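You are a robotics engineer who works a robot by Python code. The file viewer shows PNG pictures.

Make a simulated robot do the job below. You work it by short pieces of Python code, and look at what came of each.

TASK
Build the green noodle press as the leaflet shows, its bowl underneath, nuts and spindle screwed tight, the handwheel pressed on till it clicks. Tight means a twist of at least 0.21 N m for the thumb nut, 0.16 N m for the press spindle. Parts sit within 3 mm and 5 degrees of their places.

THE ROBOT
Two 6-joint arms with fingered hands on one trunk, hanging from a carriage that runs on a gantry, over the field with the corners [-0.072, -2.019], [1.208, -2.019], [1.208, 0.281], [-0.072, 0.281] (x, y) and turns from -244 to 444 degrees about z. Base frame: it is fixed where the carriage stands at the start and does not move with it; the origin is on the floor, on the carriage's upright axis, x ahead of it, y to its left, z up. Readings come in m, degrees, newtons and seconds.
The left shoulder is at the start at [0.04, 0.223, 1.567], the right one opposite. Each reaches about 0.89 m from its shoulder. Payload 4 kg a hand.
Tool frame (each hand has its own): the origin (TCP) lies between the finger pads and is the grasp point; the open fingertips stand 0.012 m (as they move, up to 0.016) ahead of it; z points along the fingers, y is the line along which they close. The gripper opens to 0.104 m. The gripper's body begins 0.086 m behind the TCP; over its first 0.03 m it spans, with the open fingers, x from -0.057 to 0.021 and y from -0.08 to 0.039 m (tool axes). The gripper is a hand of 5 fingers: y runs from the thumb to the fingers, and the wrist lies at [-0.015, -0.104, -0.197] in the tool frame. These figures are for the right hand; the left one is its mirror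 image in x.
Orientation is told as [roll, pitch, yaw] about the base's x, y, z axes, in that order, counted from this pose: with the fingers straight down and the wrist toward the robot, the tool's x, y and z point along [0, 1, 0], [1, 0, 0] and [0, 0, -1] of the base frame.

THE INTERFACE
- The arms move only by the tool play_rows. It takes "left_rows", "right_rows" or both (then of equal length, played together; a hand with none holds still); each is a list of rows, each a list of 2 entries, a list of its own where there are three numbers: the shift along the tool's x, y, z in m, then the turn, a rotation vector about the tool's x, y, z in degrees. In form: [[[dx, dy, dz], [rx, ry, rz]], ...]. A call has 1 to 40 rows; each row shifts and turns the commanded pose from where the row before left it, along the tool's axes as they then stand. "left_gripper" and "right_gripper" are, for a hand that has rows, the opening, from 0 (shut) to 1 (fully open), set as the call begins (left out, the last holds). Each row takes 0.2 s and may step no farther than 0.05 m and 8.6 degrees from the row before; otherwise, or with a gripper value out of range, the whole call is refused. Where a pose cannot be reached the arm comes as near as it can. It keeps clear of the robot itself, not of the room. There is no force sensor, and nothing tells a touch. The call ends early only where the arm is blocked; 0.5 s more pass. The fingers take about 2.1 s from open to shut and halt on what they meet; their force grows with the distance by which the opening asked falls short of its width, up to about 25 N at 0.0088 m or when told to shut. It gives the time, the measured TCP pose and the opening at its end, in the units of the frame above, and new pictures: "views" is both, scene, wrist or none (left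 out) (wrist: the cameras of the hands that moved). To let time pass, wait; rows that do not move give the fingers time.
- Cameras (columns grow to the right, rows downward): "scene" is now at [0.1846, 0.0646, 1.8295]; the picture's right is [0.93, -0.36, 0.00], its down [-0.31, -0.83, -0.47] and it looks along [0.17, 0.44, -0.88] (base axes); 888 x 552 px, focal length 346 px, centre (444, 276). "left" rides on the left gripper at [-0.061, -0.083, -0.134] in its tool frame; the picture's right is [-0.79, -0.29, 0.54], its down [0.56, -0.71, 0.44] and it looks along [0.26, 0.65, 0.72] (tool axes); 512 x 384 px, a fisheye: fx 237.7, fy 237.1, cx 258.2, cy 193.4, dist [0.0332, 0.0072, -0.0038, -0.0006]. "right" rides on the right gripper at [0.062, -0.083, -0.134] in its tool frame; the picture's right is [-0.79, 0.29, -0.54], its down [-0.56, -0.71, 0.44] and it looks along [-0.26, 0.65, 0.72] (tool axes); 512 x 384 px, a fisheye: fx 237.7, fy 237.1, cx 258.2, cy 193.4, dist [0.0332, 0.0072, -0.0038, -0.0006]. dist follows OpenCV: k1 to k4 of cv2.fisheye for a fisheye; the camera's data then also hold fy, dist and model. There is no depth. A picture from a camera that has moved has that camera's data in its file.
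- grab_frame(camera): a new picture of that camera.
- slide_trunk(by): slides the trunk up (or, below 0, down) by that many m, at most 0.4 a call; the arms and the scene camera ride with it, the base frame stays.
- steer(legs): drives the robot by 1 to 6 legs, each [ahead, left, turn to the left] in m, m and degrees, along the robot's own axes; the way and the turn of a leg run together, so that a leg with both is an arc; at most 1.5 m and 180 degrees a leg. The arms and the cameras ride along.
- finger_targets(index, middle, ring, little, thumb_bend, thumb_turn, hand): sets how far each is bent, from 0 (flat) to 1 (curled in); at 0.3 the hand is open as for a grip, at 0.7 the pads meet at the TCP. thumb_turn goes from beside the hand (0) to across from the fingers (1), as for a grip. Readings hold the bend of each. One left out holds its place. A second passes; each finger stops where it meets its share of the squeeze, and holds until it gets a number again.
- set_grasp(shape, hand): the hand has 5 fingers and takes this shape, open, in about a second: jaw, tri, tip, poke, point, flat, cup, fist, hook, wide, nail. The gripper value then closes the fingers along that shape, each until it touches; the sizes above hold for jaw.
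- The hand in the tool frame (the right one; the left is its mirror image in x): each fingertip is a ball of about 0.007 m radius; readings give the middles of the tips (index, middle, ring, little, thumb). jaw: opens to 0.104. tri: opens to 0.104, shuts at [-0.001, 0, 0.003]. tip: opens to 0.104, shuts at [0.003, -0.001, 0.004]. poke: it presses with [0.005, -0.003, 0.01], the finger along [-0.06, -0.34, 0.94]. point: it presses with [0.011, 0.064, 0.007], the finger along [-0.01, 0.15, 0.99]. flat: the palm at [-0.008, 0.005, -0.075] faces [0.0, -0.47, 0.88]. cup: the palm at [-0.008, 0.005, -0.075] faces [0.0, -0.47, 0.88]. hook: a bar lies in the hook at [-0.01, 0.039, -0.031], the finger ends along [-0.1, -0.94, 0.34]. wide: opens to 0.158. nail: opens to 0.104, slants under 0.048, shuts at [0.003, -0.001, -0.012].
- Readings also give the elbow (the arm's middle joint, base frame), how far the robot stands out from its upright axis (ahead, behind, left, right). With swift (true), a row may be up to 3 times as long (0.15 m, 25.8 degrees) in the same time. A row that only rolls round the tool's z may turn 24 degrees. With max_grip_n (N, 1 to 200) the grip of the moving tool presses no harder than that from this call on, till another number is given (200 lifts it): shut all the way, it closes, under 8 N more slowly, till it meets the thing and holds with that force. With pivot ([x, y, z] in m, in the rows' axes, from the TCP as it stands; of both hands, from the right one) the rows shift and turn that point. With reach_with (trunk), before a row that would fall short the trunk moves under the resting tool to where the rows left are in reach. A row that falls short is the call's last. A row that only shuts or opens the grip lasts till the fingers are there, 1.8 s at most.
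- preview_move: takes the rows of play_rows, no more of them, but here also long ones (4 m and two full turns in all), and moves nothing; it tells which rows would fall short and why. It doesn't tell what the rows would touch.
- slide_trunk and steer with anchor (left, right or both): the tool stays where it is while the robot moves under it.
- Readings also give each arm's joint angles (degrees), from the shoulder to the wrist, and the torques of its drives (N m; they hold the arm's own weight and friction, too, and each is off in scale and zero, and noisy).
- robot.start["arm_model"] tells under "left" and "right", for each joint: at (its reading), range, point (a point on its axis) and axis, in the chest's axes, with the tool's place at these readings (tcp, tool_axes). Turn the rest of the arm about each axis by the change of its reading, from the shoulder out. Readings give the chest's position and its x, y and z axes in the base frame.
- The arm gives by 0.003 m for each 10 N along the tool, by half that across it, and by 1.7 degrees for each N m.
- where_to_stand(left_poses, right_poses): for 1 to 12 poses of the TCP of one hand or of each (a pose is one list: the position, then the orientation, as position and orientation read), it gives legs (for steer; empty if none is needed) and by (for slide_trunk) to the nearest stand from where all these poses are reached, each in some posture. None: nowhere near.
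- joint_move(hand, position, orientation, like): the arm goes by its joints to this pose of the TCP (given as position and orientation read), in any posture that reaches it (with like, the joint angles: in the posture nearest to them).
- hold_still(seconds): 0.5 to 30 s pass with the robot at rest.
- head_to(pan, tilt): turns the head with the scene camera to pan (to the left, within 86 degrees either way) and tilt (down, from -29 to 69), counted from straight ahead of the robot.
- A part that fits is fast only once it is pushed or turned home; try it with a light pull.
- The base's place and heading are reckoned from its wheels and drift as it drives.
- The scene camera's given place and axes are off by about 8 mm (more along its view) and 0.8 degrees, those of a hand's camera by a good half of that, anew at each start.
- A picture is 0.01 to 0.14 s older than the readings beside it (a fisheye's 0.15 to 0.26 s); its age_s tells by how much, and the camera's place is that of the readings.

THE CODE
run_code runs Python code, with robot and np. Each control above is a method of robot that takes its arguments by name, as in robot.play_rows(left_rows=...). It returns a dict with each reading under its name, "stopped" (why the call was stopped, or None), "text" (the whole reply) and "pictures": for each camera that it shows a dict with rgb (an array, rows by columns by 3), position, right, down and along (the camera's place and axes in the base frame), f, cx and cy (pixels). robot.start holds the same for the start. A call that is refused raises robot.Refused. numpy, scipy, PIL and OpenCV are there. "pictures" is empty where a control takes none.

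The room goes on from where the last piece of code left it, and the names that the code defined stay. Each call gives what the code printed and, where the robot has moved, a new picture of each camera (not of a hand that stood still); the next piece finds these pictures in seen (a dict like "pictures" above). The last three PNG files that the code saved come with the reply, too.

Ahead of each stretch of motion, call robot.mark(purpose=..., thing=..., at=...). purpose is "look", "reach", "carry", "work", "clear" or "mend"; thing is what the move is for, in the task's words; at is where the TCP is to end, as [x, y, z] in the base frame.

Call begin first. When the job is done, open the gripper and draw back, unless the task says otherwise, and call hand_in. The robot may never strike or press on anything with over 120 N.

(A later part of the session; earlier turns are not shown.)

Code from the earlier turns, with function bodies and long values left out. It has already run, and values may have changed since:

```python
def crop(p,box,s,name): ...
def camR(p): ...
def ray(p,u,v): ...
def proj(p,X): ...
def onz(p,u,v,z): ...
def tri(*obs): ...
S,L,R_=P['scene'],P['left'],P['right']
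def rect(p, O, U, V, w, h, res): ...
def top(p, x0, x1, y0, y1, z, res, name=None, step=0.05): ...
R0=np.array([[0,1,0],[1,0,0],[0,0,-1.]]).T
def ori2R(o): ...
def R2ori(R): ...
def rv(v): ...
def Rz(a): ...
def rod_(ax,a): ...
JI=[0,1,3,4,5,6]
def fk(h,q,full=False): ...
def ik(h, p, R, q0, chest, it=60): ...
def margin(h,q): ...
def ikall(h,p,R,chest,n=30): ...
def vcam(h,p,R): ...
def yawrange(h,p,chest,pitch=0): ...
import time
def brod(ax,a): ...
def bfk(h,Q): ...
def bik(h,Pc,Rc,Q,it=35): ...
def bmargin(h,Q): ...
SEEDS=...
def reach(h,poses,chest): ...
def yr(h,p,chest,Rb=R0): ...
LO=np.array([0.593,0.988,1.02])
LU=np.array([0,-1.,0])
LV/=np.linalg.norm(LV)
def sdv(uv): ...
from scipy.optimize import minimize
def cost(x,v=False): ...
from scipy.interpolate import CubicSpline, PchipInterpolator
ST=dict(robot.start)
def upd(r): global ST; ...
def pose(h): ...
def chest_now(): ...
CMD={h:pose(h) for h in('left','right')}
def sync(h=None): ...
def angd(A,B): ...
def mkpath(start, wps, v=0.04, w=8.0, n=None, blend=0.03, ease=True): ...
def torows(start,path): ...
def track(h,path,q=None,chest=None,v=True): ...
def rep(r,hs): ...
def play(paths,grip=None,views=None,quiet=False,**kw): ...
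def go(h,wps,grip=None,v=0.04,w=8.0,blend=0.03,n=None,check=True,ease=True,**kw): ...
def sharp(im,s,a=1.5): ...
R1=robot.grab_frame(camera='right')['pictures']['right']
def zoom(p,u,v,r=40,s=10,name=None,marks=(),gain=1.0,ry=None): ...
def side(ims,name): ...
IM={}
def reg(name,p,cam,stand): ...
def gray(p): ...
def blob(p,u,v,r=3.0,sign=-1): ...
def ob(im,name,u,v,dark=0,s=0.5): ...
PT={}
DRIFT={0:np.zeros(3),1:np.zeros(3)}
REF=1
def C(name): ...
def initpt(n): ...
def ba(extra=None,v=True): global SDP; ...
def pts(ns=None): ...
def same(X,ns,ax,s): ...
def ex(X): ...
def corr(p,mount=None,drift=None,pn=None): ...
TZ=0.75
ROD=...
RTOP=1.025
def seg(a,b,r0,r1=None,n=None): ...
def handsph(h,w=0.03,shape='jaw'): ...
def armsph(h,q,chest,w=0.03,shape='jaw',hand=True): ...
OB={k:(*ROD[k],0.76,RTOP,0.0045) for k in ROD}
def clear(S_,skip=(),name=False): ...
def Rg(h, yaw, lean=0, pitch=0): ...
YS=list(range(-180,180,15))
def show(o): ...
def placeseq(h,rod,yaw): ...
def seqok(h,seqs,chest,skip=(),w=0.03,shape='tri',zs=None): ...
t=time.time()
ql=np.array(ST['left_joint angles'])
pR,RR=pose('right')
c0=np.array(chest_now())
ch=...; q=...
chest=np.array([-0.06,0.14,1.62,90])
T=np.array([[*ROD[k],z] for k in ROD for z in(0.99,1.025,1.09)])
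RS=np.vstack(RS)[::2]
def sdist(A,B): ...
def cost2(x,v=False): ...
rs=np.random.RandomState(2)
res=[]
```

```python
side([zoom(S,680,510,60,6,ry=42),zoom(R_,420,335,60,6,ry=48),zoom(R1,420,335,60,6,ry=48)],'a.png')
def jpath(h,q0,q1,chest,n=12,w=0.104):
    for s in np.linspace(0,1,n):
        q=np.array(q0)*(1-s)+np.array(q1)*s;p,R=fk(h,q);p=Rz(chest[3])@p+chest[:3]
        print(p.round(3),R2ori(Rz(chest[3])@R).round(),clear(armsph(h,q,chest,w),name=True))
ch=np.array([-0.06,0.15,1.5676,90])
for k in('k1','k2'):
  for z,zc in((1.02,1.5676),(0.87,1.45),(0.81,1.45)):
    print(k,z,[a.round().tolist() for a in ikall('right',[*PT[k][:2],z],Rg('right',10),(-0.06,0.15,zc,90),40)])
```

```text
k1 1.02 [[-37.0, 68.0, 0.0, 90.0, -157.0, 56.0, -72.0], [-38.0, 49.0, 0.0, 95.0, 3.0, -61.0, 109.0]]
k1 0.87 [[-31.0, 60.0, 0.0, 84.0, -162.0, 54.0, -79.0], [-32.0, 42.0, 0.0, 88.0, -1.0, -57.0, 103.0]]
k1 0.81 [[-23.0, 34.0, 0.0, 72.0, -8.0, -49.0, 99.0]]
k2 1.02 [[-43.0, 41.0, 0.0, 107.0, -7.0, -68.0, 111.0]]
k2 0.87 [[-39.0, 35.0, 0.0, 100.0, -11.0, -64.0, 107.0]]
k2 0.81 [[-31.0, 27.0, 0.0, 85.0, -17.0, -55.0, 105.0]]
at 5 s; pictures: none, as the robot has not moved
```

View /workdir/runs/start0/a.png

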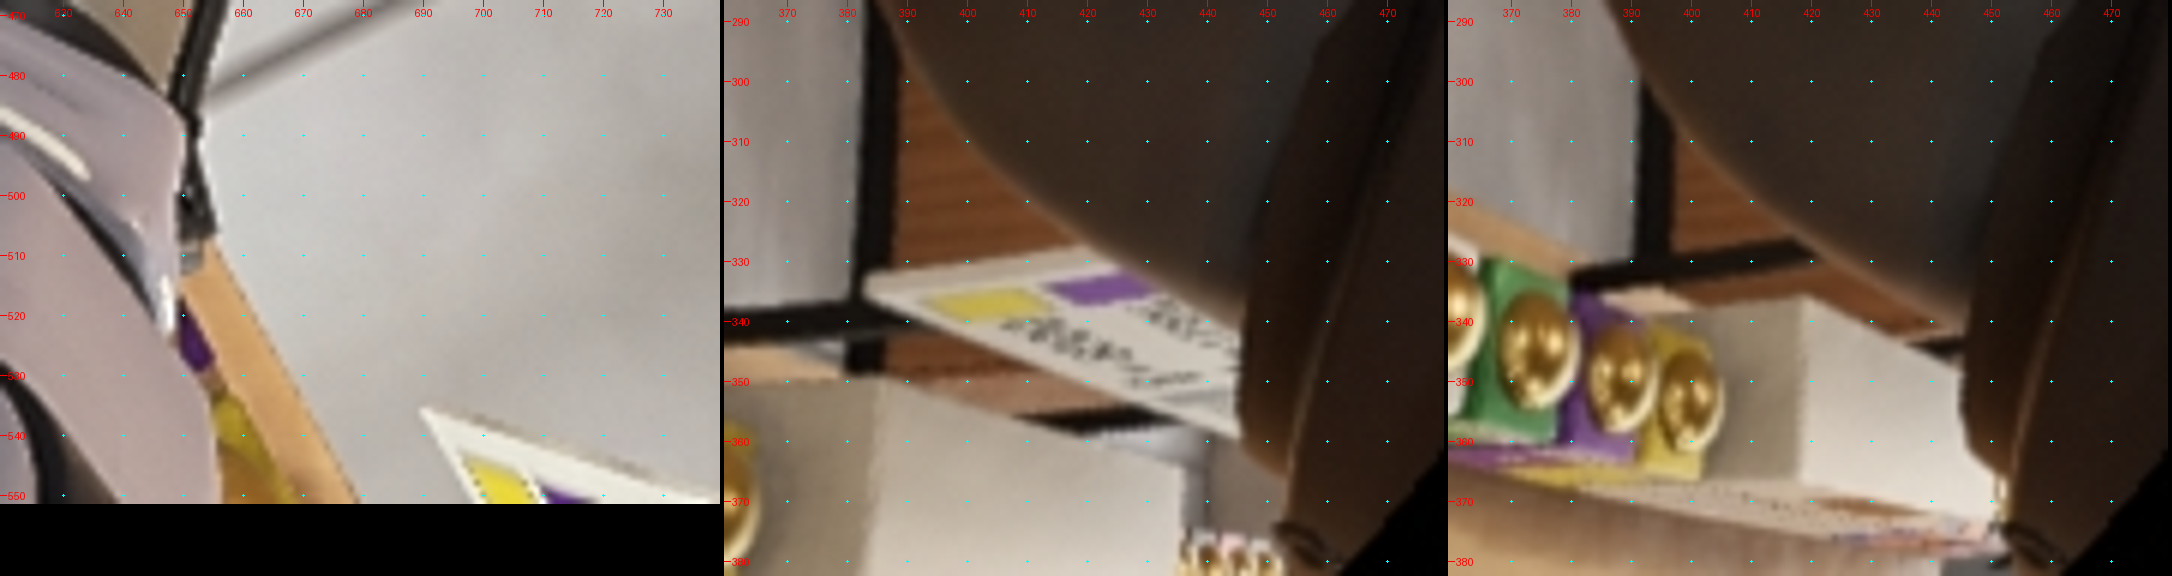

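```python
SEEDS_ALL=SEEDS.copy()
SEEDS=np.array([[-25,15,0,100,-20,-60,90],[-10,15,0,100,10,-60,0],[-10,15,0,100,20,-60,-80]],float)
def normal(o): return [(m,c,q) if q is not None and q[0][5]<0 else (-1,-1,None) for m,c,q in o]
t=time.time()
for chest in [(-0.07,0.10,1.5,105),(-0.07,0.15,1.5,105),(-0.07,0.20,1.5,105),(-0.07,0.15,1.5,120),(-0.07,0.22,1.5,120),(-0.07,0.28,1.5,105),(0.0,0.12,1.5,120)]:
    print(chest)
    for rod in 'ABCD': print('  ',rod,*[show(normal(seqok('right',[placeseq('right',rod,y) for y in YS],chest,skip=(rod,),zs=zs))) for zs in([1.62,1.62,1.62,1.53,1.45],)],end='')
    print()
    for k in('k1','k2','k3','k4'): print(' ',k,*[show(normal(seqok('right',[[(PT[k]+[0,0,0.08],Rg('right',y)),(PT[k]-[0,0,0.012],Rg('right',y))] for y in YS],chest,skip=(k,),zs=zs))) for zs in([1.45]*2,)],end='')
    print()
print(time.time()-t)
```

```text
(-0.07, 0.1, 1.5, 105)
   A xxx........+|#####xxxxxxx   B #xx........x|x###.#..#++#   C ...........+|##xxxxxxxxx.   D ...........x|xxxxxx###...
  k1 .......+####|+...........  k2 ####+....+##|+..........#  k3 ............|............  k4 .+#xxxx...x#|###++.......
(-0.07, 0.15, 1.5, 105)
   A xx.........+|++++.xxxxxxx   B +xx........x|x##..#......   C ...........+|##xxxxxxxxxx   D ...........x|xxxxxx####..
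  k1 ........+#+.|............  k2 ...#+.....+.|............  k3 ............|............  k4 ...xxxx..xx#|##+.........
(-0.07, 0.2, 1.5, 105)
   A xxx.......++|.....xxxxxxx   B ..x........x|x#..........   C x#+........+|##xxxxxxxxxx   D #..+.......x|xxxxxx######
  k1 ............|............  k2 ............|............  k3 ............|............  k4 ....xxx..xx#|+...........
(-0.07, 0.15, 1.5, 120)
   A ..xx.......+|+#+...x.....   B .......x....|............   C x##++.......|+#xxx.x.xxxx   D ....xx.....x|xxxx........
  k1 ............|............  k2 ............|............  k3 ............|............  k4 ..........x+|............
(-0.07, 0.22, 1.5, 120)
   A ...x........|............   B .......x....|............   C x##+........|+#xx..x..xx.   D ..++x......x|xxx.........
  k1 ............|............  k2 ............|............  k3 ............|............  k4 ............|............
(-0.07, 0.28, 1.5, 105)
   A .xx.........|............   B ............|............   C x#.........#|#+xx.xxxxxxx   D ##+........x|xxx..x..++.+
  k1 ............|............  k2 ............|............  k3 ............|............  k4 .........xx.|............
(0.0, 0.12, 1.5, 120)
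   A xxx........+|+++++.xxxxxx   B ...x........|x##.........   C x#..........|+#xxxxxxxxxx   D ............|xxxxx.#.####
  k1 ............|............  k2 ............|............  k3 ............|............  k4 .....xxx..x#|#++.........
4.982879877090454
at 5 s; pictures: none, as the robot has not moved
```

```python
print('card corner',tri((S,689.3,535.5),(R_,382.5,334)))
def best(o,ys):
    b=[(m,y) for (m,c,q),y in zip(normal(o),ys) if m>2 and c>0.012]
    return ('%2d@%4d/%d'%(*max(b),len([1 for m,y in b if m>6]))) if b else '   ----  '
SEEDS=SEEDS[:2].copy()
tasks={}
for rod in 'ABCD': tasks[rod]=(lambda y,rod=rod:placeseq('right',rod,y),[1.62,1.62,1.62,1.53,1.45],(rod,))
for k,zc in(('k1',1.42),('k2',1.45),('k3',1.53),('k4',1.5),('y1',1.53),('y4',1.55)): tasks[k]=(lambda y,k=k:[(PT[k]+[0,0,0.08],Rg('right',y)),(PT[k]-[0,0,0.012],Rg('right',y))],[zc]*2,(k,))
for rod in 'AD': tasks['Y'+rod]=(lambda y,rod=rod:[((*ROD[rod],1.19),Rg('right',y)),((*ROD[rod],0.98),Rg('right',y))],[1.62]*2,(rod,))
tasks['n4']=(lambda y:[((0.125,0.078,0.765),Rg('right',y))],[1.55],('table',))
tasks['die']=(lambda y:[((0.108,0.70,0.757),Rg('right',y))],[1.3],('table',))
ys=list(range(-60,181,15))
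print(' '*14,*['%9s'%k for k in tasks])
t=time.time()
for y0 in(0.0,0.05,0.1):
  for hd in(90,97,104):
    print((y0,hd),*[best(seqok('right',[f(y) for y in ys],(-0.07,y0,0,hd),skip=sk,zs=zs),ys) for f,zs,sk in tasks.values()])
print(time.time()-t)
```

```text
card corner (array([ 0.6338, -0.2701,  0.8787]), [0.007, 0.007])
                       A         B         C         D        k1        k2        k3        k4        y1        y4        YA        YD        n4       die
(0.0, 90)  5@ -30/0 39@ 120/8 10@   0/2    ----   55@  30/10 48@ 120/13 37@ -15/5 47@ 150/14 35@ 120/10 17@ -45/4 24@ 135/7 32@ 105/5 27@ 165/6    ----  
(0.0, 97) 11@  45/5 37@ 135/9 15@  15/2    ----   44@  15/11 40@  15/12 31@ -30/5 42@ 165/14 27@ -30/4    ----   26@ 165/13 39@ 105/7 29@ 165/3 18@  75/2
(0.0, 104) 18@  45/5 35@  45/10 22@  15/3 38@  90/1 35@ -15/6 31@   0/9 21@ -30/4 36@ 180/14 16@ -30/2    ----   26@ 180/12 46@ 120/9 30@ 165/3 25@  75/4
(0.05, 90)  4@ -30/0 34@ 135/10  9@ -15/3 33@  90/1 47@  15/13 42@  15/12 32@ -30/5 44@ 165/14 28@ 135/6  6@ -45/1 18@ 150/7 36@ 120/9 28@ 165/4 11@  75/3
(0.05, 97)  8@  45/5 31@ 135/11 14@   0/3 42@  90/2 36@   0/9 34@   0/10 23@ -30/5 38@ 180/14 22@ -30/2    ----   21@ 180/9 41@ 135/11 28@ 165/3 17@  75/4
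(0.05, 104) 15@  45/5 32@  30/11 20@  15/3 46@  90/2 29@ -30/5 26@ 165/8 14@ -30/4 30@   0/13  2@ -45/0    ----   17@ 180/12 46@ 150/11 28@ 180/4 24@  75/5
(0.1, 90)    ----   28@ 135/11  7@ -15/3 39@ 105/2 40@   0/12 37@ 165/14 25@ -45/5 39@ 180/14 27@ -30/4    ----   14@ 165/7 36@ 120/13 27@ 180/2  9@  75/5
(0.1, 97)  5@  45/0 28@ 150/11 12@   0/3 42@ 105/3 29@ -15/6 33@ 180/9 16@ -45/5 27@ 180/14  8@ -45/2    ----   13@ 180/4 40@ 150/13 27@ 180/2 15@  75/6
(0.1, 104) 11@  45/5 26@  30/8 18@  15/3 40@ 120/3 12@ -45/3 19@ 180/5  7@ -30/2 26@   0/10    ----      ----   10@ 180/2 42@ 165/12 22@ 150/1 22@  75/7
8.031690120697021
at 5 s; pictures: none, as the robot has not moved
```

```python
robot.mark(purpose='look',thing='noodle press',at=list(pose('right')[0]))
r=upd(robot.head_to(pan=-42,tilt=62));S3=reg('S3',r['pictures']['scene'],'scene',1)
chN=np.array([-0.07,0.03,1.5676,100]);c0=np.array(chest_now())
pk=np.array([*PT['k2'][:2],1.03]);Rk=Rg('right',30)
qs=ikall('right',pk,Rk,chN,40);print([a.round() for a in qs])
qk=[a for a in qs if a[5]<0][0]
jpath('right',ST['right_joint angles'],qk,c0)
```

```text
[array([ -48.,   76.,    0.,   98., -162.,   50.,  -64.]), array([-48.,  54.,   0., 101.,  -2., -54., 113.])]
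[0.537 0.257 0.984] [ 0. -0.  0.] (np.float64(0.06909580537690155), 'y1')
[0.556 0.171 0.935] [  8.  -7. -13.] (np.float64(0.04557951568598052), 'y3')
[0.55  0.08  0.895] [ 16. -11. -23.] (np.float64(0.03685025879578967), 'y4')
[ 0.519 -0.009  0.867] [ 24. -12. -29.] (np.float64(0.09388049069460422), 'y4')
[ 0.469 -0.091  0.849] [ 29. -10. -32.] (np.float64(0.07970309837903211), 'table')
[ 0.407 -0.164  0.843] [ 31.  -4. -33.] (np.float64(0.07572715703162824), 'table')
[ 0.339 -0.23   0.848] [ 30.   4. -35.] (np.float64(0.07361679586963332), 'table')
[ 0.274 -0.29   0.866] [ 25.  12. -39.] (np.float64(0.085300200533307), 'table')
[ 0.218 -0.342  0.895] [ 16.  17. -47.] (np.float64(0.11334274048990156), 'table')
[ 0.178 -0.385  0.934] [  7.  16. -57.] (np.float64(0.15567744153527718), 'table')
[ 0.158 -0.414  0.98 ] [  0.   9. -65.] (np.float64(0.20943857601636562), 'table')
[ 0.158 -0.423  1.03 ] [ -0.  -0. -70.] (np.float64(0.26899688624061435), 'table')
at 7 s; pictures: scene
```

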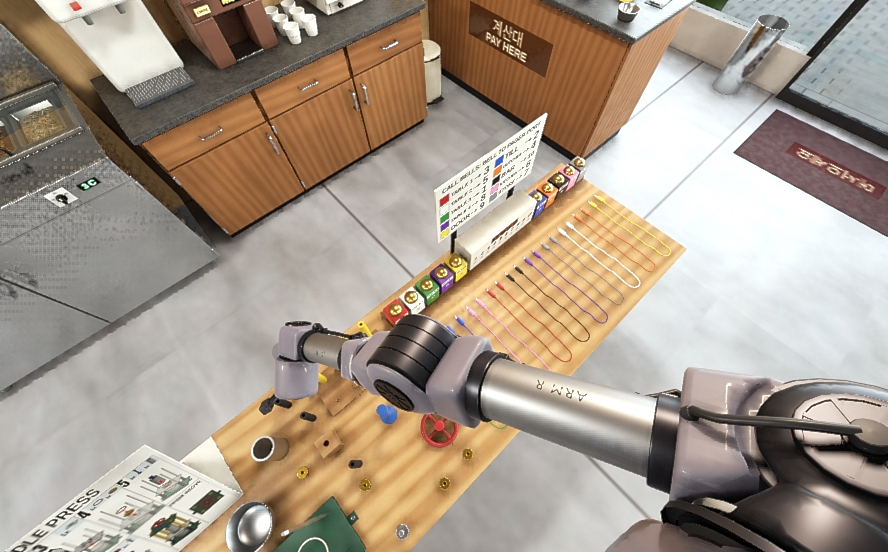

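```python
print('sign',onz(C('S3'),435,189,1.1),tri((C('S0'),689.3,535.5),(C('S3'),435,189)),tri((C('R0'),382.5,334),(C('S3'),435,189)),tri((C('R0'),382.5,334),(C('S0'),689.3,535.5),(C('S3'),435,189)))
for i,y in enumerate(np.arange(-0.22,-0.7,-0.04)): OB['sign%d'%i]=(0.61,y,TZ,1.1,0.04)
for i,y in enumerate(np.arange(-0.03,-0.3,-0.05)): OB['bell%d'%i]=(0.575,y,TZ,0.83,0.045)
q0=np.array(ST['right_joint angles']);out=[]
for x in(0.35,0.42,0.5):
 for y in(-0.25,-0.35,-0.45):
  for z in(1.1,1.17,1.24):
   for yaw in(-60,-30,0):
    p=Rz(c0[3])@[x,y,0]+[c0[0],c0[1],z];m,Q=reach('right',[(p,Rg('right',yaw))],c0)
    if m[0]<8 or Q[0][5]>0: continue
    Qs=np.array([q0*(1-s)+Q[0]*s for s in np.linspace(0,1,12)]);zz=bfk('right',Qs)[0][:,2]+c0[2]
    out.append((round(zz.min(),3),round(min(clear(armsph('right',q,c0,0.104)) for q in Qs),3),x,y,z,yaw,Q[0].round().tolist()))
out.sort(reverse=True)
for o in out[:12]: print(o)
```

```text
sign [ 0.6535 -0.2779  1.1   ] (array([0.2956, 0.0038, 1.6029]), [0.0124, 0.0124]) (array([ 0.7103, -0.364 ,  0.8814]), [0.0787, 0.0787]) (array([ 0.6579, -0.286 ,  0.927 ]), [0.0581, 0.0536, 0.1095])
(np.float64(0.984), np.float64(0.069), 0.5, -0.25, 1.24, 0, [15.0, -5.0, 0.0, 120.0, -5.0, -98.0, -3.0])
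(np.float64(0.984), np.float64(0.069), 0.5, -0.25, 1.17, 0, [8.0, -5.0, 0.0, 114.0, -4.0, -85.0, -2.0])
(np.float64(0.984), np.float64(0.069), 0.5, -0.25, 1.17, -30, [9.0, -15.0, 0.0, 107.0, -31.0, -82.0, 23.0])
(np.float64(0.984), np.float64(0.069), 0.5, -0.25, 1.1, 0, [4.0, -4.0, 0.0, 105.0, -4.0, -72.0, -1.0])
(np.float64(0.984), np.float64(0.069), 0.5, -0.25, 1.1, -30, [5.0, -13.0, 0.0, 98.0, -30.0, -71.0, 29.0])
(np.float64(0.984), np.float64(0.069), 0.5, -0.35, 1.24, 0, [11.0, 22.0, 0.0, 120.0, 19.0, -92.0, 11.0])
(np.float64(0.984), np.float64(0.069), 0.5, -0.35, 1.24, -30, [15.0, 7.0, 0.0, 116.0, -11.0, -98.0, 25.0])
(np.float64(0.984), np.float64(0.069), 0.5, -0.35, 1.24, -60, [20.0, -2.0, 0.0, 106.0, -34.0, -103.0, 46.0])
(np.float64(0.984), np.float64(0.069), 0.42, -0.25, 1.24, 0, [4.0, -8.0, 0.0, 135.0, -7.0, -102.0, -6.0])
(np.float64(0.984), np.float64(0.069), 0.42, -0.25, 1.17, 0, [-4.0, -7.0, 0.0, 128.0, -5.0, -87.0, -4.0])
(np.float64(0.984), np.float64(0.069), 0.42, -0.35, 1.24, -30, [3.0, 10.0, 0.0, 131.0, -9.0, -102.0, 28.0])
(np.float64(0.984), np.float64(0.069), 0.42, -0.35, 1.24, -60, [9.0, -2.0, 0.0, 122.0, -35.0, -107.0, 42.0])
at 7 s; pictures: none, as the robot has not moved
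```

```python
SEEDS=np.array([[-25,15,0,100,-20,-60,90],[-10,15,0,100,10,-60,0],[-10,15,0,100,20,-60,-80]],float)
chest=np.array([-0.07,0.03,1.62,100]);RS=[];zs=[1.62,1.62,1.62,1.53,1.45]
for rod,yaw in(('A',45),('B',45),('C',15),('D',90)):
    o=seqok('right',[placeseq('right',rod,yaw)],chest,skip=(rod,),zs=zs)[0];print(rod,o[0],o[1],[a.round().tolist() for a in o[2]] if o[2] else None)
    if o[2]:
        for a in o[2]: RS.append(armsph('right',a,chest))
RS=np.vstack(RS)[::2]
res=[]
for x0 in([12,-12,41,101,-50,-76],[6,-14,43,-96,42,78],[10,-10,60,60,-50,-40],[10,-10,60,90,-30,-90],[15,-12,50,30,-30,0]):
    r=minimize(cost2,x0,method='BFGS',options=dict(maxiter=60,eps=1e-2));res.append(cost2(r.x,True))
```

```text
A 12.860380720984725 0.01570878180575329 [[-15.0, -10.0, 0.0, 107.0, -40.0, -70.0, 57.0], [-19.0, -5.0, 0.0, 97.0, -36.0, -52.0, 72.0], [-23.0, 2.0, 0.0, 84.0, -41.0, -22.0, 100.0], [-23.0, 2.0, 0.0, 84.0, -41.0, -22.0, 100.0], [-24.0, 2.0, 0.0, 86.0, -40.0, -23.0, 98.0]]
B 33.99186722916063 0.05800002798895972 [[-19.0, 11.0, 0.0, 110.0, -22.0, -72.0, 64.0], [-22.0, 13.0, 0.0, 97.0, -22.0, -50.0, 76.0], [-26.0, 16.0, 0.0, 81.0, -32.0, -18.0, 105.0], [-26.0, 16.0, 0.0, 81.0, -32.0, -18.0, 105.0], [-26.0, 17.0, 0.0, 83.0, -30.0, -19.0, 104.0]]
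C 17.740719394461976 0.02263619768810412 [[19.0, -5.0, 0.0, 69.0, -42.0, -86.0, 89.0], [14.0, -4.0, 0.0, 60.0, -44.0, -68.0, 104.0], [7.0, -2.0, 0.0, 55.0, -58.0, -45.0, 132.0], [7.0, -2.0, 0.0, 55.0, -58.0, -45.0, 132.0], [6.0, -2.0, 0.0, 57.0, -57.0, -45.0, 131.0]]
D 45.895000083885094 0.01948076211353334 [[2.0, 23.0, 0.0, 91.0, 15.0, -56.0, 12.0], [4.0, 23.0, 0.0, 75.0, 31.0, -43.0, 4.0], [14.0, 28.0, 0.0, 49.0, 77.0, -42.0, -28.0], [14.0, 28.0, 0.0, 49.0, 77.0, -42.0, -28.0], [13.0, 28.0, 0.0, 52.0, 76.0, -42.0, -26.0]]
[ 30. -16.   0.   9. 114. -43. -95.] [0.0224 0.5048 1.0146] [-57.0323 -18.0793  90.1314] cam [-0.0563  0.3867  1.1079] d [0.2436 0.3403 0.3145 0.3948] s 24.0 cl 0.06 0.04 c 1.7
[  30.  -16.    0.   15. -110.   35.   81.] [-0.0333  0.5516  1.0111] [-15.1799 -16.3844  50.3211] cam [-0.0915  0.4428  1.1278] d [0.2788 0.3759 0.3157 0.4047] s 24.0 cl 0.079 0.038 c 1.83
[  29.  -15.    0.   10.  124.  -50. -107.] [0.0205 0.5158 1.0439] [-60.1889 -28.1078  94.6939] cam [-0.0544  0.379   1.1112] d [0.2447 0.3405 0.3191 0.3981] s 23.0 cl 0.049 0.059 c 1.69
[  30.  -16.    0.    9.  116.  -44. -102.] [0.0226 0.5092 1.0196] [-54.6786 -22.7701  89.2129] cam [-0.0529  0.3839  1.1058] d [0.2404 0.3369 0.3134 0.3931] s 22.0 cl 0.059 0.04 c 1.69
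[  9. -16.   0.  41. 116. -41. -84.] [0.0039 0.4917 1.0334] [-68.3463 -19.2073 105.6041] cam [-0.0638  0.3546  1.1074] d [0.2585 0.3533 0.3412 0.4184] s 24.0 cl 0.051 0.055 c 1.81
at 7 s; pictures: none, as the robot has not moved
```

```python
def chk(h,path,chest=None,q=None,w=0.104,shape='jaw',skip=(),v=True):
    chest=np.array(chest_now() if chest is None else chest);Q,E=track(h,path,q=q,chest=chest,v=False)
    cl=[clear(armsph(h,a,chest,w,shape),skip,name=True) for a in Q];i=int(np.argmin([c[0] for c in cl]))
    q0=np.array(ST[h+'_joint angles'] if q is None else q)
    st=np.abs(np.diff(np.vstack([q0,Q]),axis=0)).max()
    if v: print('chk',h,'n',len(path),'err %.4f'%E.max(),'margin %.0f'%bmargin(h,Q).min(),'step %.0f'%st,'clear %.3f %s row %d'%(cl[i][0],cl[i][1],i),'end',Q[-1].round())
    return dict(ok=E.max()<0.002,cl=cl[i][0],Q=Q,step=st,margin=bmargin(h,Q).min())
NI=[0]
def keep(r,tag):
    out={}
    for c,p in r['pictures'].items():
        n=c[0].upper()+tag;q=reg(n,p,c,REF)
        for h in('left','right'): q[h+'_pose']=pose(h);q[h+'_tips']=np.array(ST[h+'_fingertips'])
        out[c]=n
    return out
def snap(tag,cams=('left','right')):
    for c in cams: keep(robot.grab_frame(camera=c),tag)
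pl=mkpath(CMD['left'],[(np.array([0.40,0.74,1.13]),ori2R([30,0,-25])),(np.array([0.30,0.64,1.15]),ori2R([-10,-5,0]))])
c=chk('left',pl);assert c['ok'] and c['cl']>0.03
p=Rz(c0[3])@[0.45,-0.33,0]+[c0[0],c0[1],1.14];m,Q=reach('right',[(p,Rg('right',-30))],c0);print(m,Q)
robot.mark(purpose='reach',thing='black spacer',at=p.tolist())
r=upd(robot.joint_move(hand='right',position=p.tolist(),orientation=[0,0,-30],like=Q[0].tolist()));CMD['right']=(p,Rg('right',-30));rep(r,['right'])
robot.mark(purpose='clear',thing='leaflet',at=[0.30,0.64,1.15])
r=play({'left':pl});snap('4',('left','right','scene'))
```

```text
Traceback (most recent call last):
  File "code24", line 20, in <module>
    c=chk('left',pl);assert c['ok'] and c['cl']>0.03
  File "code24", line 3, in chk
    chest=np.array(chest_now() if chest is None else chest);Q,E=track(h,path,q=q,chest=chest,v=False)
                                                                ~~~~~^^^^^^^^^^^^^^^^^^^^^^^^^^^^^^^^
  File "code8", line 46, in track
    q=np.array(ST[h+'_joint angles'] if q is None else q,float);chest=chest or chest_now();Q=[];E=[]
                                                                      ^^^^^^^^^^^^^^^^^^^^
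ValueError: The truth value of an array with more than one element is ambiguous. Use a.any() or a.all()
at 7 s; pictures: none, as the robot has not moved
```

```python
def track(h,path,q=None,chest=None,v=True):
    q=np.array(ST[h+'_joint angles'] if q is None else q,float);chest=chest_now() if chest is None else chest;Q=[];E=[]
    for p,R in path:
        q,e=ik(h,p,R,q,chest,40);Q.append(q);E.append(e)
    Q=np.array(Q)
    if v: print(h,'n',len(path),'maxerr %.4f'%max(E),'minmargin %.0f'%bmargin(h,Q).min(),'maxstep %.0f'%(np.abs(np.diff(Q,axis=0)).max() if len(Q)>1 else 0),'end',Q[-1].round())
    return Q,np.array(E)
def play(paths,grip=None,views=None,quiet=False,**kw):
    N=max(len(p) for p in paths.values());r=None
    for i in range(0,N,40):
        a=dict(kw)
        for h,p in paths.items():
            p=list(p)+[p[-1]]*(N-len(p));seg_=p[i:i+40]
            a[h+'_rows']=torows(CMD[h],seg_)
            if grip and h in grip and grip[h] is not None and i==0: a[h+'_gripper']=float(grip[h])
        if views and i+40>=N: a['views']=views
        r=upd(robot.play_rows(**a));bad=False
        for h,p in paths.items():
            CMD[h]=(list(p)+[p[-1]]*(N-len(p)))[min(i+39,N-1)]
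            if np.linalg.norm(pose(h)[0]-CMD[h][0])>0.012 or angd(pose(h)[1],CMD[h][1])>4: bad=True
        if r['stopped'] or bad:
            rep(r,paths.keys());print(r['text'][:600]);raise RuntimeError('move fell short')
    if not quiet: rep(r,paths.keys())
    return r
pl=mkpath(CMD['left'],[(np.array([0.40,0.74,1.13]),ori2R([30,0,-25])),(np.array([0.30,0.64,1.15]),ori2R([-10,-5,0]))])
c=chk('left',pl);assert c['ok'] and c['cl']>0.03
p=Rz(c0[3])@[0.45,-0.33,0]+[c0[0],c0[1],1.14];m,Q=reach('right',[(p,Rg('right',-30))],c0);print(m,Q)
robot.mark(purpose='reach',thing='black spacer',at=p.tolist())
r=upd(robot.joint_move(hand='right',position=p.tolist(),orientation=[0,0,-30],like=Q[0].tolist()));CMD['right']=(p,Rg('right',-30));rep(r,['right'])
robot.mark(purpose='clear',thing='leaflet',at=[0.30,0.64,1.15])
r=play({'left':pl});snap('4',('left','right','scene'))
```

```text
chk left n 12 err 0.0217 margin 14 step 36 clear 0.079 leaflet row 0 end [-52.  80.   0. 105. -20.  -7. 106.]
Traceback (most recent call last):
  File "code25", line 27, in <module>
    c=chk('left',pl);assert c['ok'] and c['cl']>0.03
                            ^^^^^^^^^^^^^^^^^^^^^^^^
AssertionError
at 7 s; pictures: none, as the robot has not moved
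```

```python
def wfk(h,q,chest=None):
    chest=chest_now() if chest is None else chest;p,R=fk(h,q);return Rz(chest[3])@p+np.array(chest[:3]),Rz(chest[3])@R
def jplan(h,targets,likes=None,v=0.04,w=8.0,n=None,start=None,q0=None,chest=None):
    # joint-space flowing path through target poses, as Cartesian poses
    chest=chest_now() if chest is None else chest;start=start or CMD[h]
    q,e=ik(h,*start,ST[h+'_joint angles'] if q0 is None else q0,chest);assert e<1e-3,'start';Q=[q]
    for i,(p,R) in enumerate(targets):
        q,e=ik(h,p,R,likes[i] if likes and likes[i] is not None else q,chest,100);assert e<1e-3,('target',i,e,q);Q.append(q)
    Q=np.array(Q);d=np.r_[0,np.cumsum(np.linalg.norm(np.diff(Q,axis=0),axis=1)**0.7+1e-3)]
    f=PchipInterpolator(d,Q,axis=0) if len(Q)>2 else (lambda s:Q[0]+(Q[1]-Q[0])*s/d[1])
    wp=[wfk(h,f(s),chest) for s in np.linspace(0,d[-1],25)[1:-1]]+[(np.array(targets[-1][0],float),targets[-1][1])]
    return mkpath(start,wp,v,w,n=n,blend=0)
pl=jplan('left',[(np.array([0.33,0.64,1.15]),ori2R([-10,-5,-5]))],[[-10,50,0,110,50,-50,0]])
c=chk('left',pl);print(c['Q'].round());assert c['ok'] and c['cl']>0.03
p=Rz(c0[3])@[0.45,-0.33,0]+[c0[0],c0[1],1.14];m,Q=reach('right',[(p,Rg('right',-30))],c0);print(m,Q)
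robot.mark(purpose='reach',thing='black spacer',at=p.tolist())
r=upd(robot.joint_move(hand='right',position=p.tolist(),orientation=[0,0,-30],like=Q[0].tolist()));CMD['right']=(p,Rg('right',-30));rep(r,['right'])
robot.mark(purpose='clear',thing='leaflet',at=[0.33,0.64,1.15])
r=play({'left':pl});snap('4',('left','right','scene'))
```

```text
Traceback (most recent call last):
  File "code26", line 14, in <module>
    pl=jplan('left',[(np.array([0.33,0.64,1.15]),ori2R([-10,-5,-5]))],[[-10,50,0,110,50,-50,0]])
  File "code26", line 9, in jplan
    q,e=ik(h,p,R,likes[i] if likes and likes[i] is not None else q,chest,100);assert e<1e-3,('target',i,e,q);Q.append(q)
                                                                                     ^^^^^^
AssertionError: ('target', 0, np.float64(0.001456060997309093), array([-47.1338,  83.073 ,   0.    ,  98.3849, -40.9927,   3.7388, 126.5817]))
at 7 s; pictures: none, as the robot has not moved
```

```python
for p_,o_ in (([0.33,0.64,1.15],[-10,-5,-5]),([0.39,0.62,1.15],[0,0,0]),([0.39,0.6,1.15],[0,-15,0]),([0.42,0.58,1.15],[-20,-15,0]),([0.42,0.55,1.15],[-30,-20,0])):
    print(p_,o_,[a.round().tolist() for a in ikall('left',np.array(p_),ori2R(o_),c0,40)])
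```

```text
[0.33, 0.64, 1.15] [-10, -5, -5] [[-46.0, 102.0, 0.0, 102.0, -157.0, 0.0, -99.0]]
[0.39, 0.62, 1.15] [0, 0, 0] [[-9.0, 43.0, 0.0, 114.0, 32.0, -63.0, 18.0], [-8.0, 60.0, 0.0, 97.0, -126.0, 49.0, -172.0], [-64.0, 117.0, 0.0, 101.0, -32.0, -18.0, 148.0]]
[0.39, 0.6, 1.15] [0, -15, 0] [[-19.0, 40.0, 0.0, 116.0, 18.0, -42.0, 25.0], [-19.0, 64.0, 0.0, 105.0, -142.0, 29.0, -152.0]]
[0.42, 0.58, 1.15] [-20, -15, 0] [[-13.0, 46.0, 0.0, 109.0, 53.0, -35.0, 13.0], [-11.0, 51.0, 0.0, 87.0, -90.0, 29.0, 156.0]]
[0.42, 0.55, 1.15] [-30, -20, 0] [[-14.0, 46.0, 0.0, 108.0, 71.0, -28.0, 1.0], [-11.0, 44.0, 0.0, 84.0, -71.0, 31.0, 136.0]]
at 7 s; pictures: none, as the robot has not moved
```

```python
pl=jplan('left',[(np.array([0.39,0.60,1.15]),ori2R([0,-12,0]))],[[-19,40,0,116,18,-42,25]])
c=chk('left',pl);assert c['ok'] and c['cl']>0.03 and c['step']<25
p=Rz(c0[3])@[0.45,-0.33,0]+[c0[0],c0[1],1.14];m,Q=reach('right',[(p,Rg('right',-30))],c0);print(m,Q)
robot.mark(purpose='reach',thing='black spacer',at=p.tolist())
r=upd(robot.joint_move(hand='right',position=p.tolist(),orientation=[0,0,-30],like=Q[0].tolist()));CMD['right']=(p,Rg('right',-30));rep(r,['right'])
robot.mark(purpose='clear',thing='leaflet',at=[0.39,0.60,1.15])
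r=play({'left':pl});snap('4',('left','right','scene'))
```

```text
chk left n 12 err 0.0001 margin 27 step 13 clear 0.073 leaflet row 0 end [-18.  40.   0. 117.  21. -47.  23.]
[24.9331] [[ -1.0383   1.9331   0.     114.6899 -16.1526 -81.2291  28.492 ]]
right [ 0.3885 -0.1463  1.1398] [0.0, -0.2, -30.4] err mm [-1.6 -0.8 -0.2] deg 0.45 w 0.1039 q [-1.1, 1.7, 0.0, 114.9, -16.6, -81.2, 28.6]
left [0.3894 0.6005 1.1506] [-0.2, -12.0, 0.2] err mm [-0.6  0.5  0.6] deg 0.25 w 0.1037 q [-17.7, 40.8, 0.0, 116.9, 20.7, -46.8, 24.1]
at 14 s; pictures: scene, right, left
```

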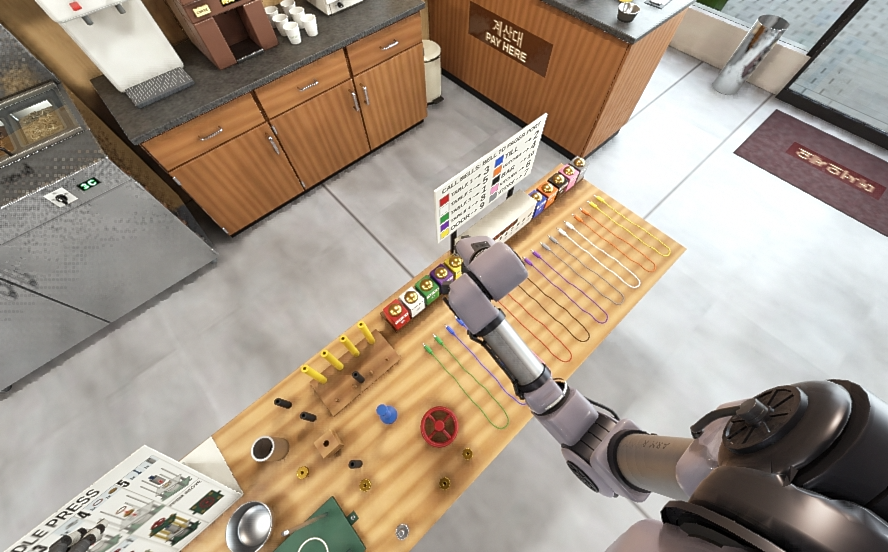

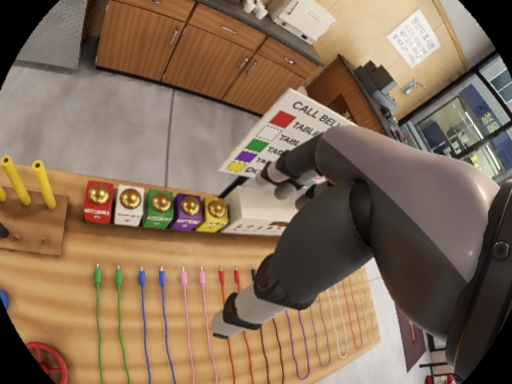

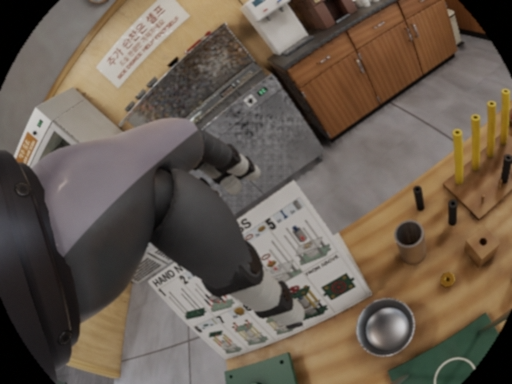

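```python
robot.mark(purpose='reach',thing='black spacer',at=[0.19,0.53,1.14])
r=upd(robot.steer(legs=[[-0.004,-0.153,0],[0,0,100]]));print(r['stopped'],ST['robot x, y, heading'],chest_now());sync();rep(r,['left','right'])
DRIFT[2]=np.zeros(3);REF=2
snap('5',('left','right','scene'))
```

```text
None [-0.0623, 0.0307, 103.6] (-0.0651, 0.0309, 1.5669, np.float64(103.56236791138248))
left [-0.574   0.3706  1.1502] [-0.2, -12.1, 103.5] err mm [0. 0. 0.] deg 0.00 w 0.1037 q [-17.7, 40.9, 0.0, 116.9, 20.9, -46.7, 23.9]
right [0.1511 0.5444 1.1404] [-0.1, -0.2, 73.3] err mm [0. 0. 0.] deg 0.00 w 0.1039 q [-1.0, 1.6, 0.0, 114.7, -16.6, -81.2, 28.4]
at 20 s; pictures: scene, right, left
```

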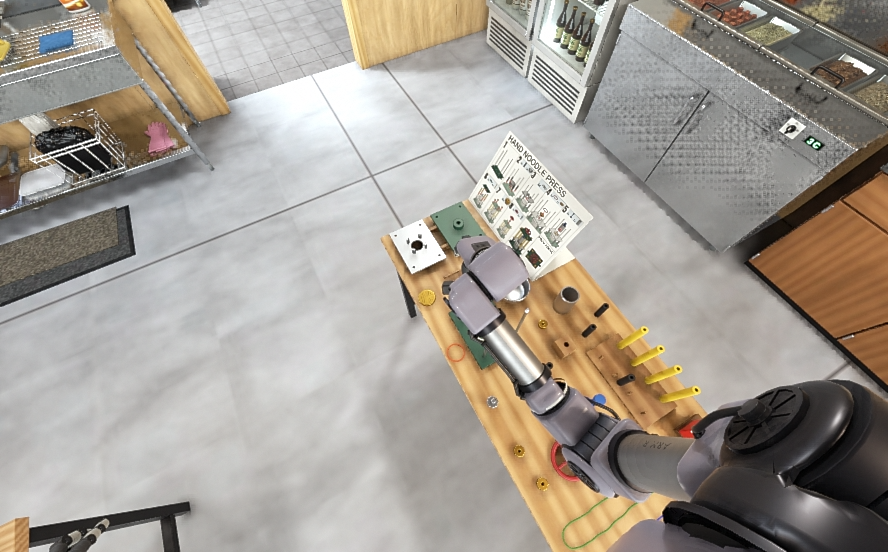

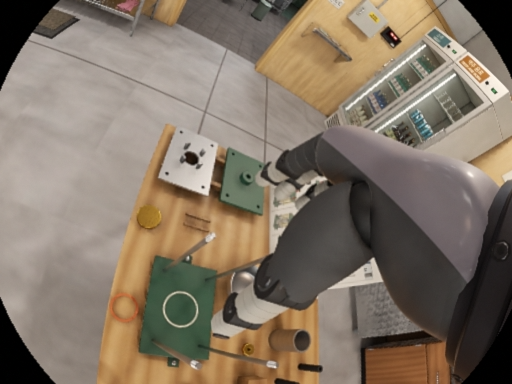

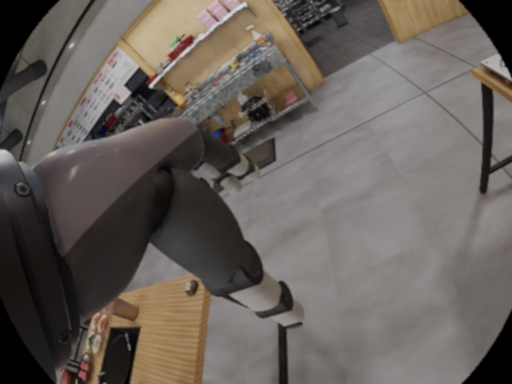

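```python
def zm(n,u,v,r=40,s=10,name=None,ry=None,gain=1.15,extra=(),showpts=True):
    c=C(n);m=[proj(c,X) for X in PT.values()] if showpts else []
    return zoom(IM[n],u,v,r,s,name,marks=m+list(extra),gain=gain,ry=ry)
zm('R5',205,300,105,7,'a.png',ry=84)
zm('R5',205,170,75,9,'b.png',ry=55)
zm('S5',545,355,170,4.5,'c.png',ry=160,gain=1)
```

```text
at 20 s; pictures: a.png, b.png, c.png
```

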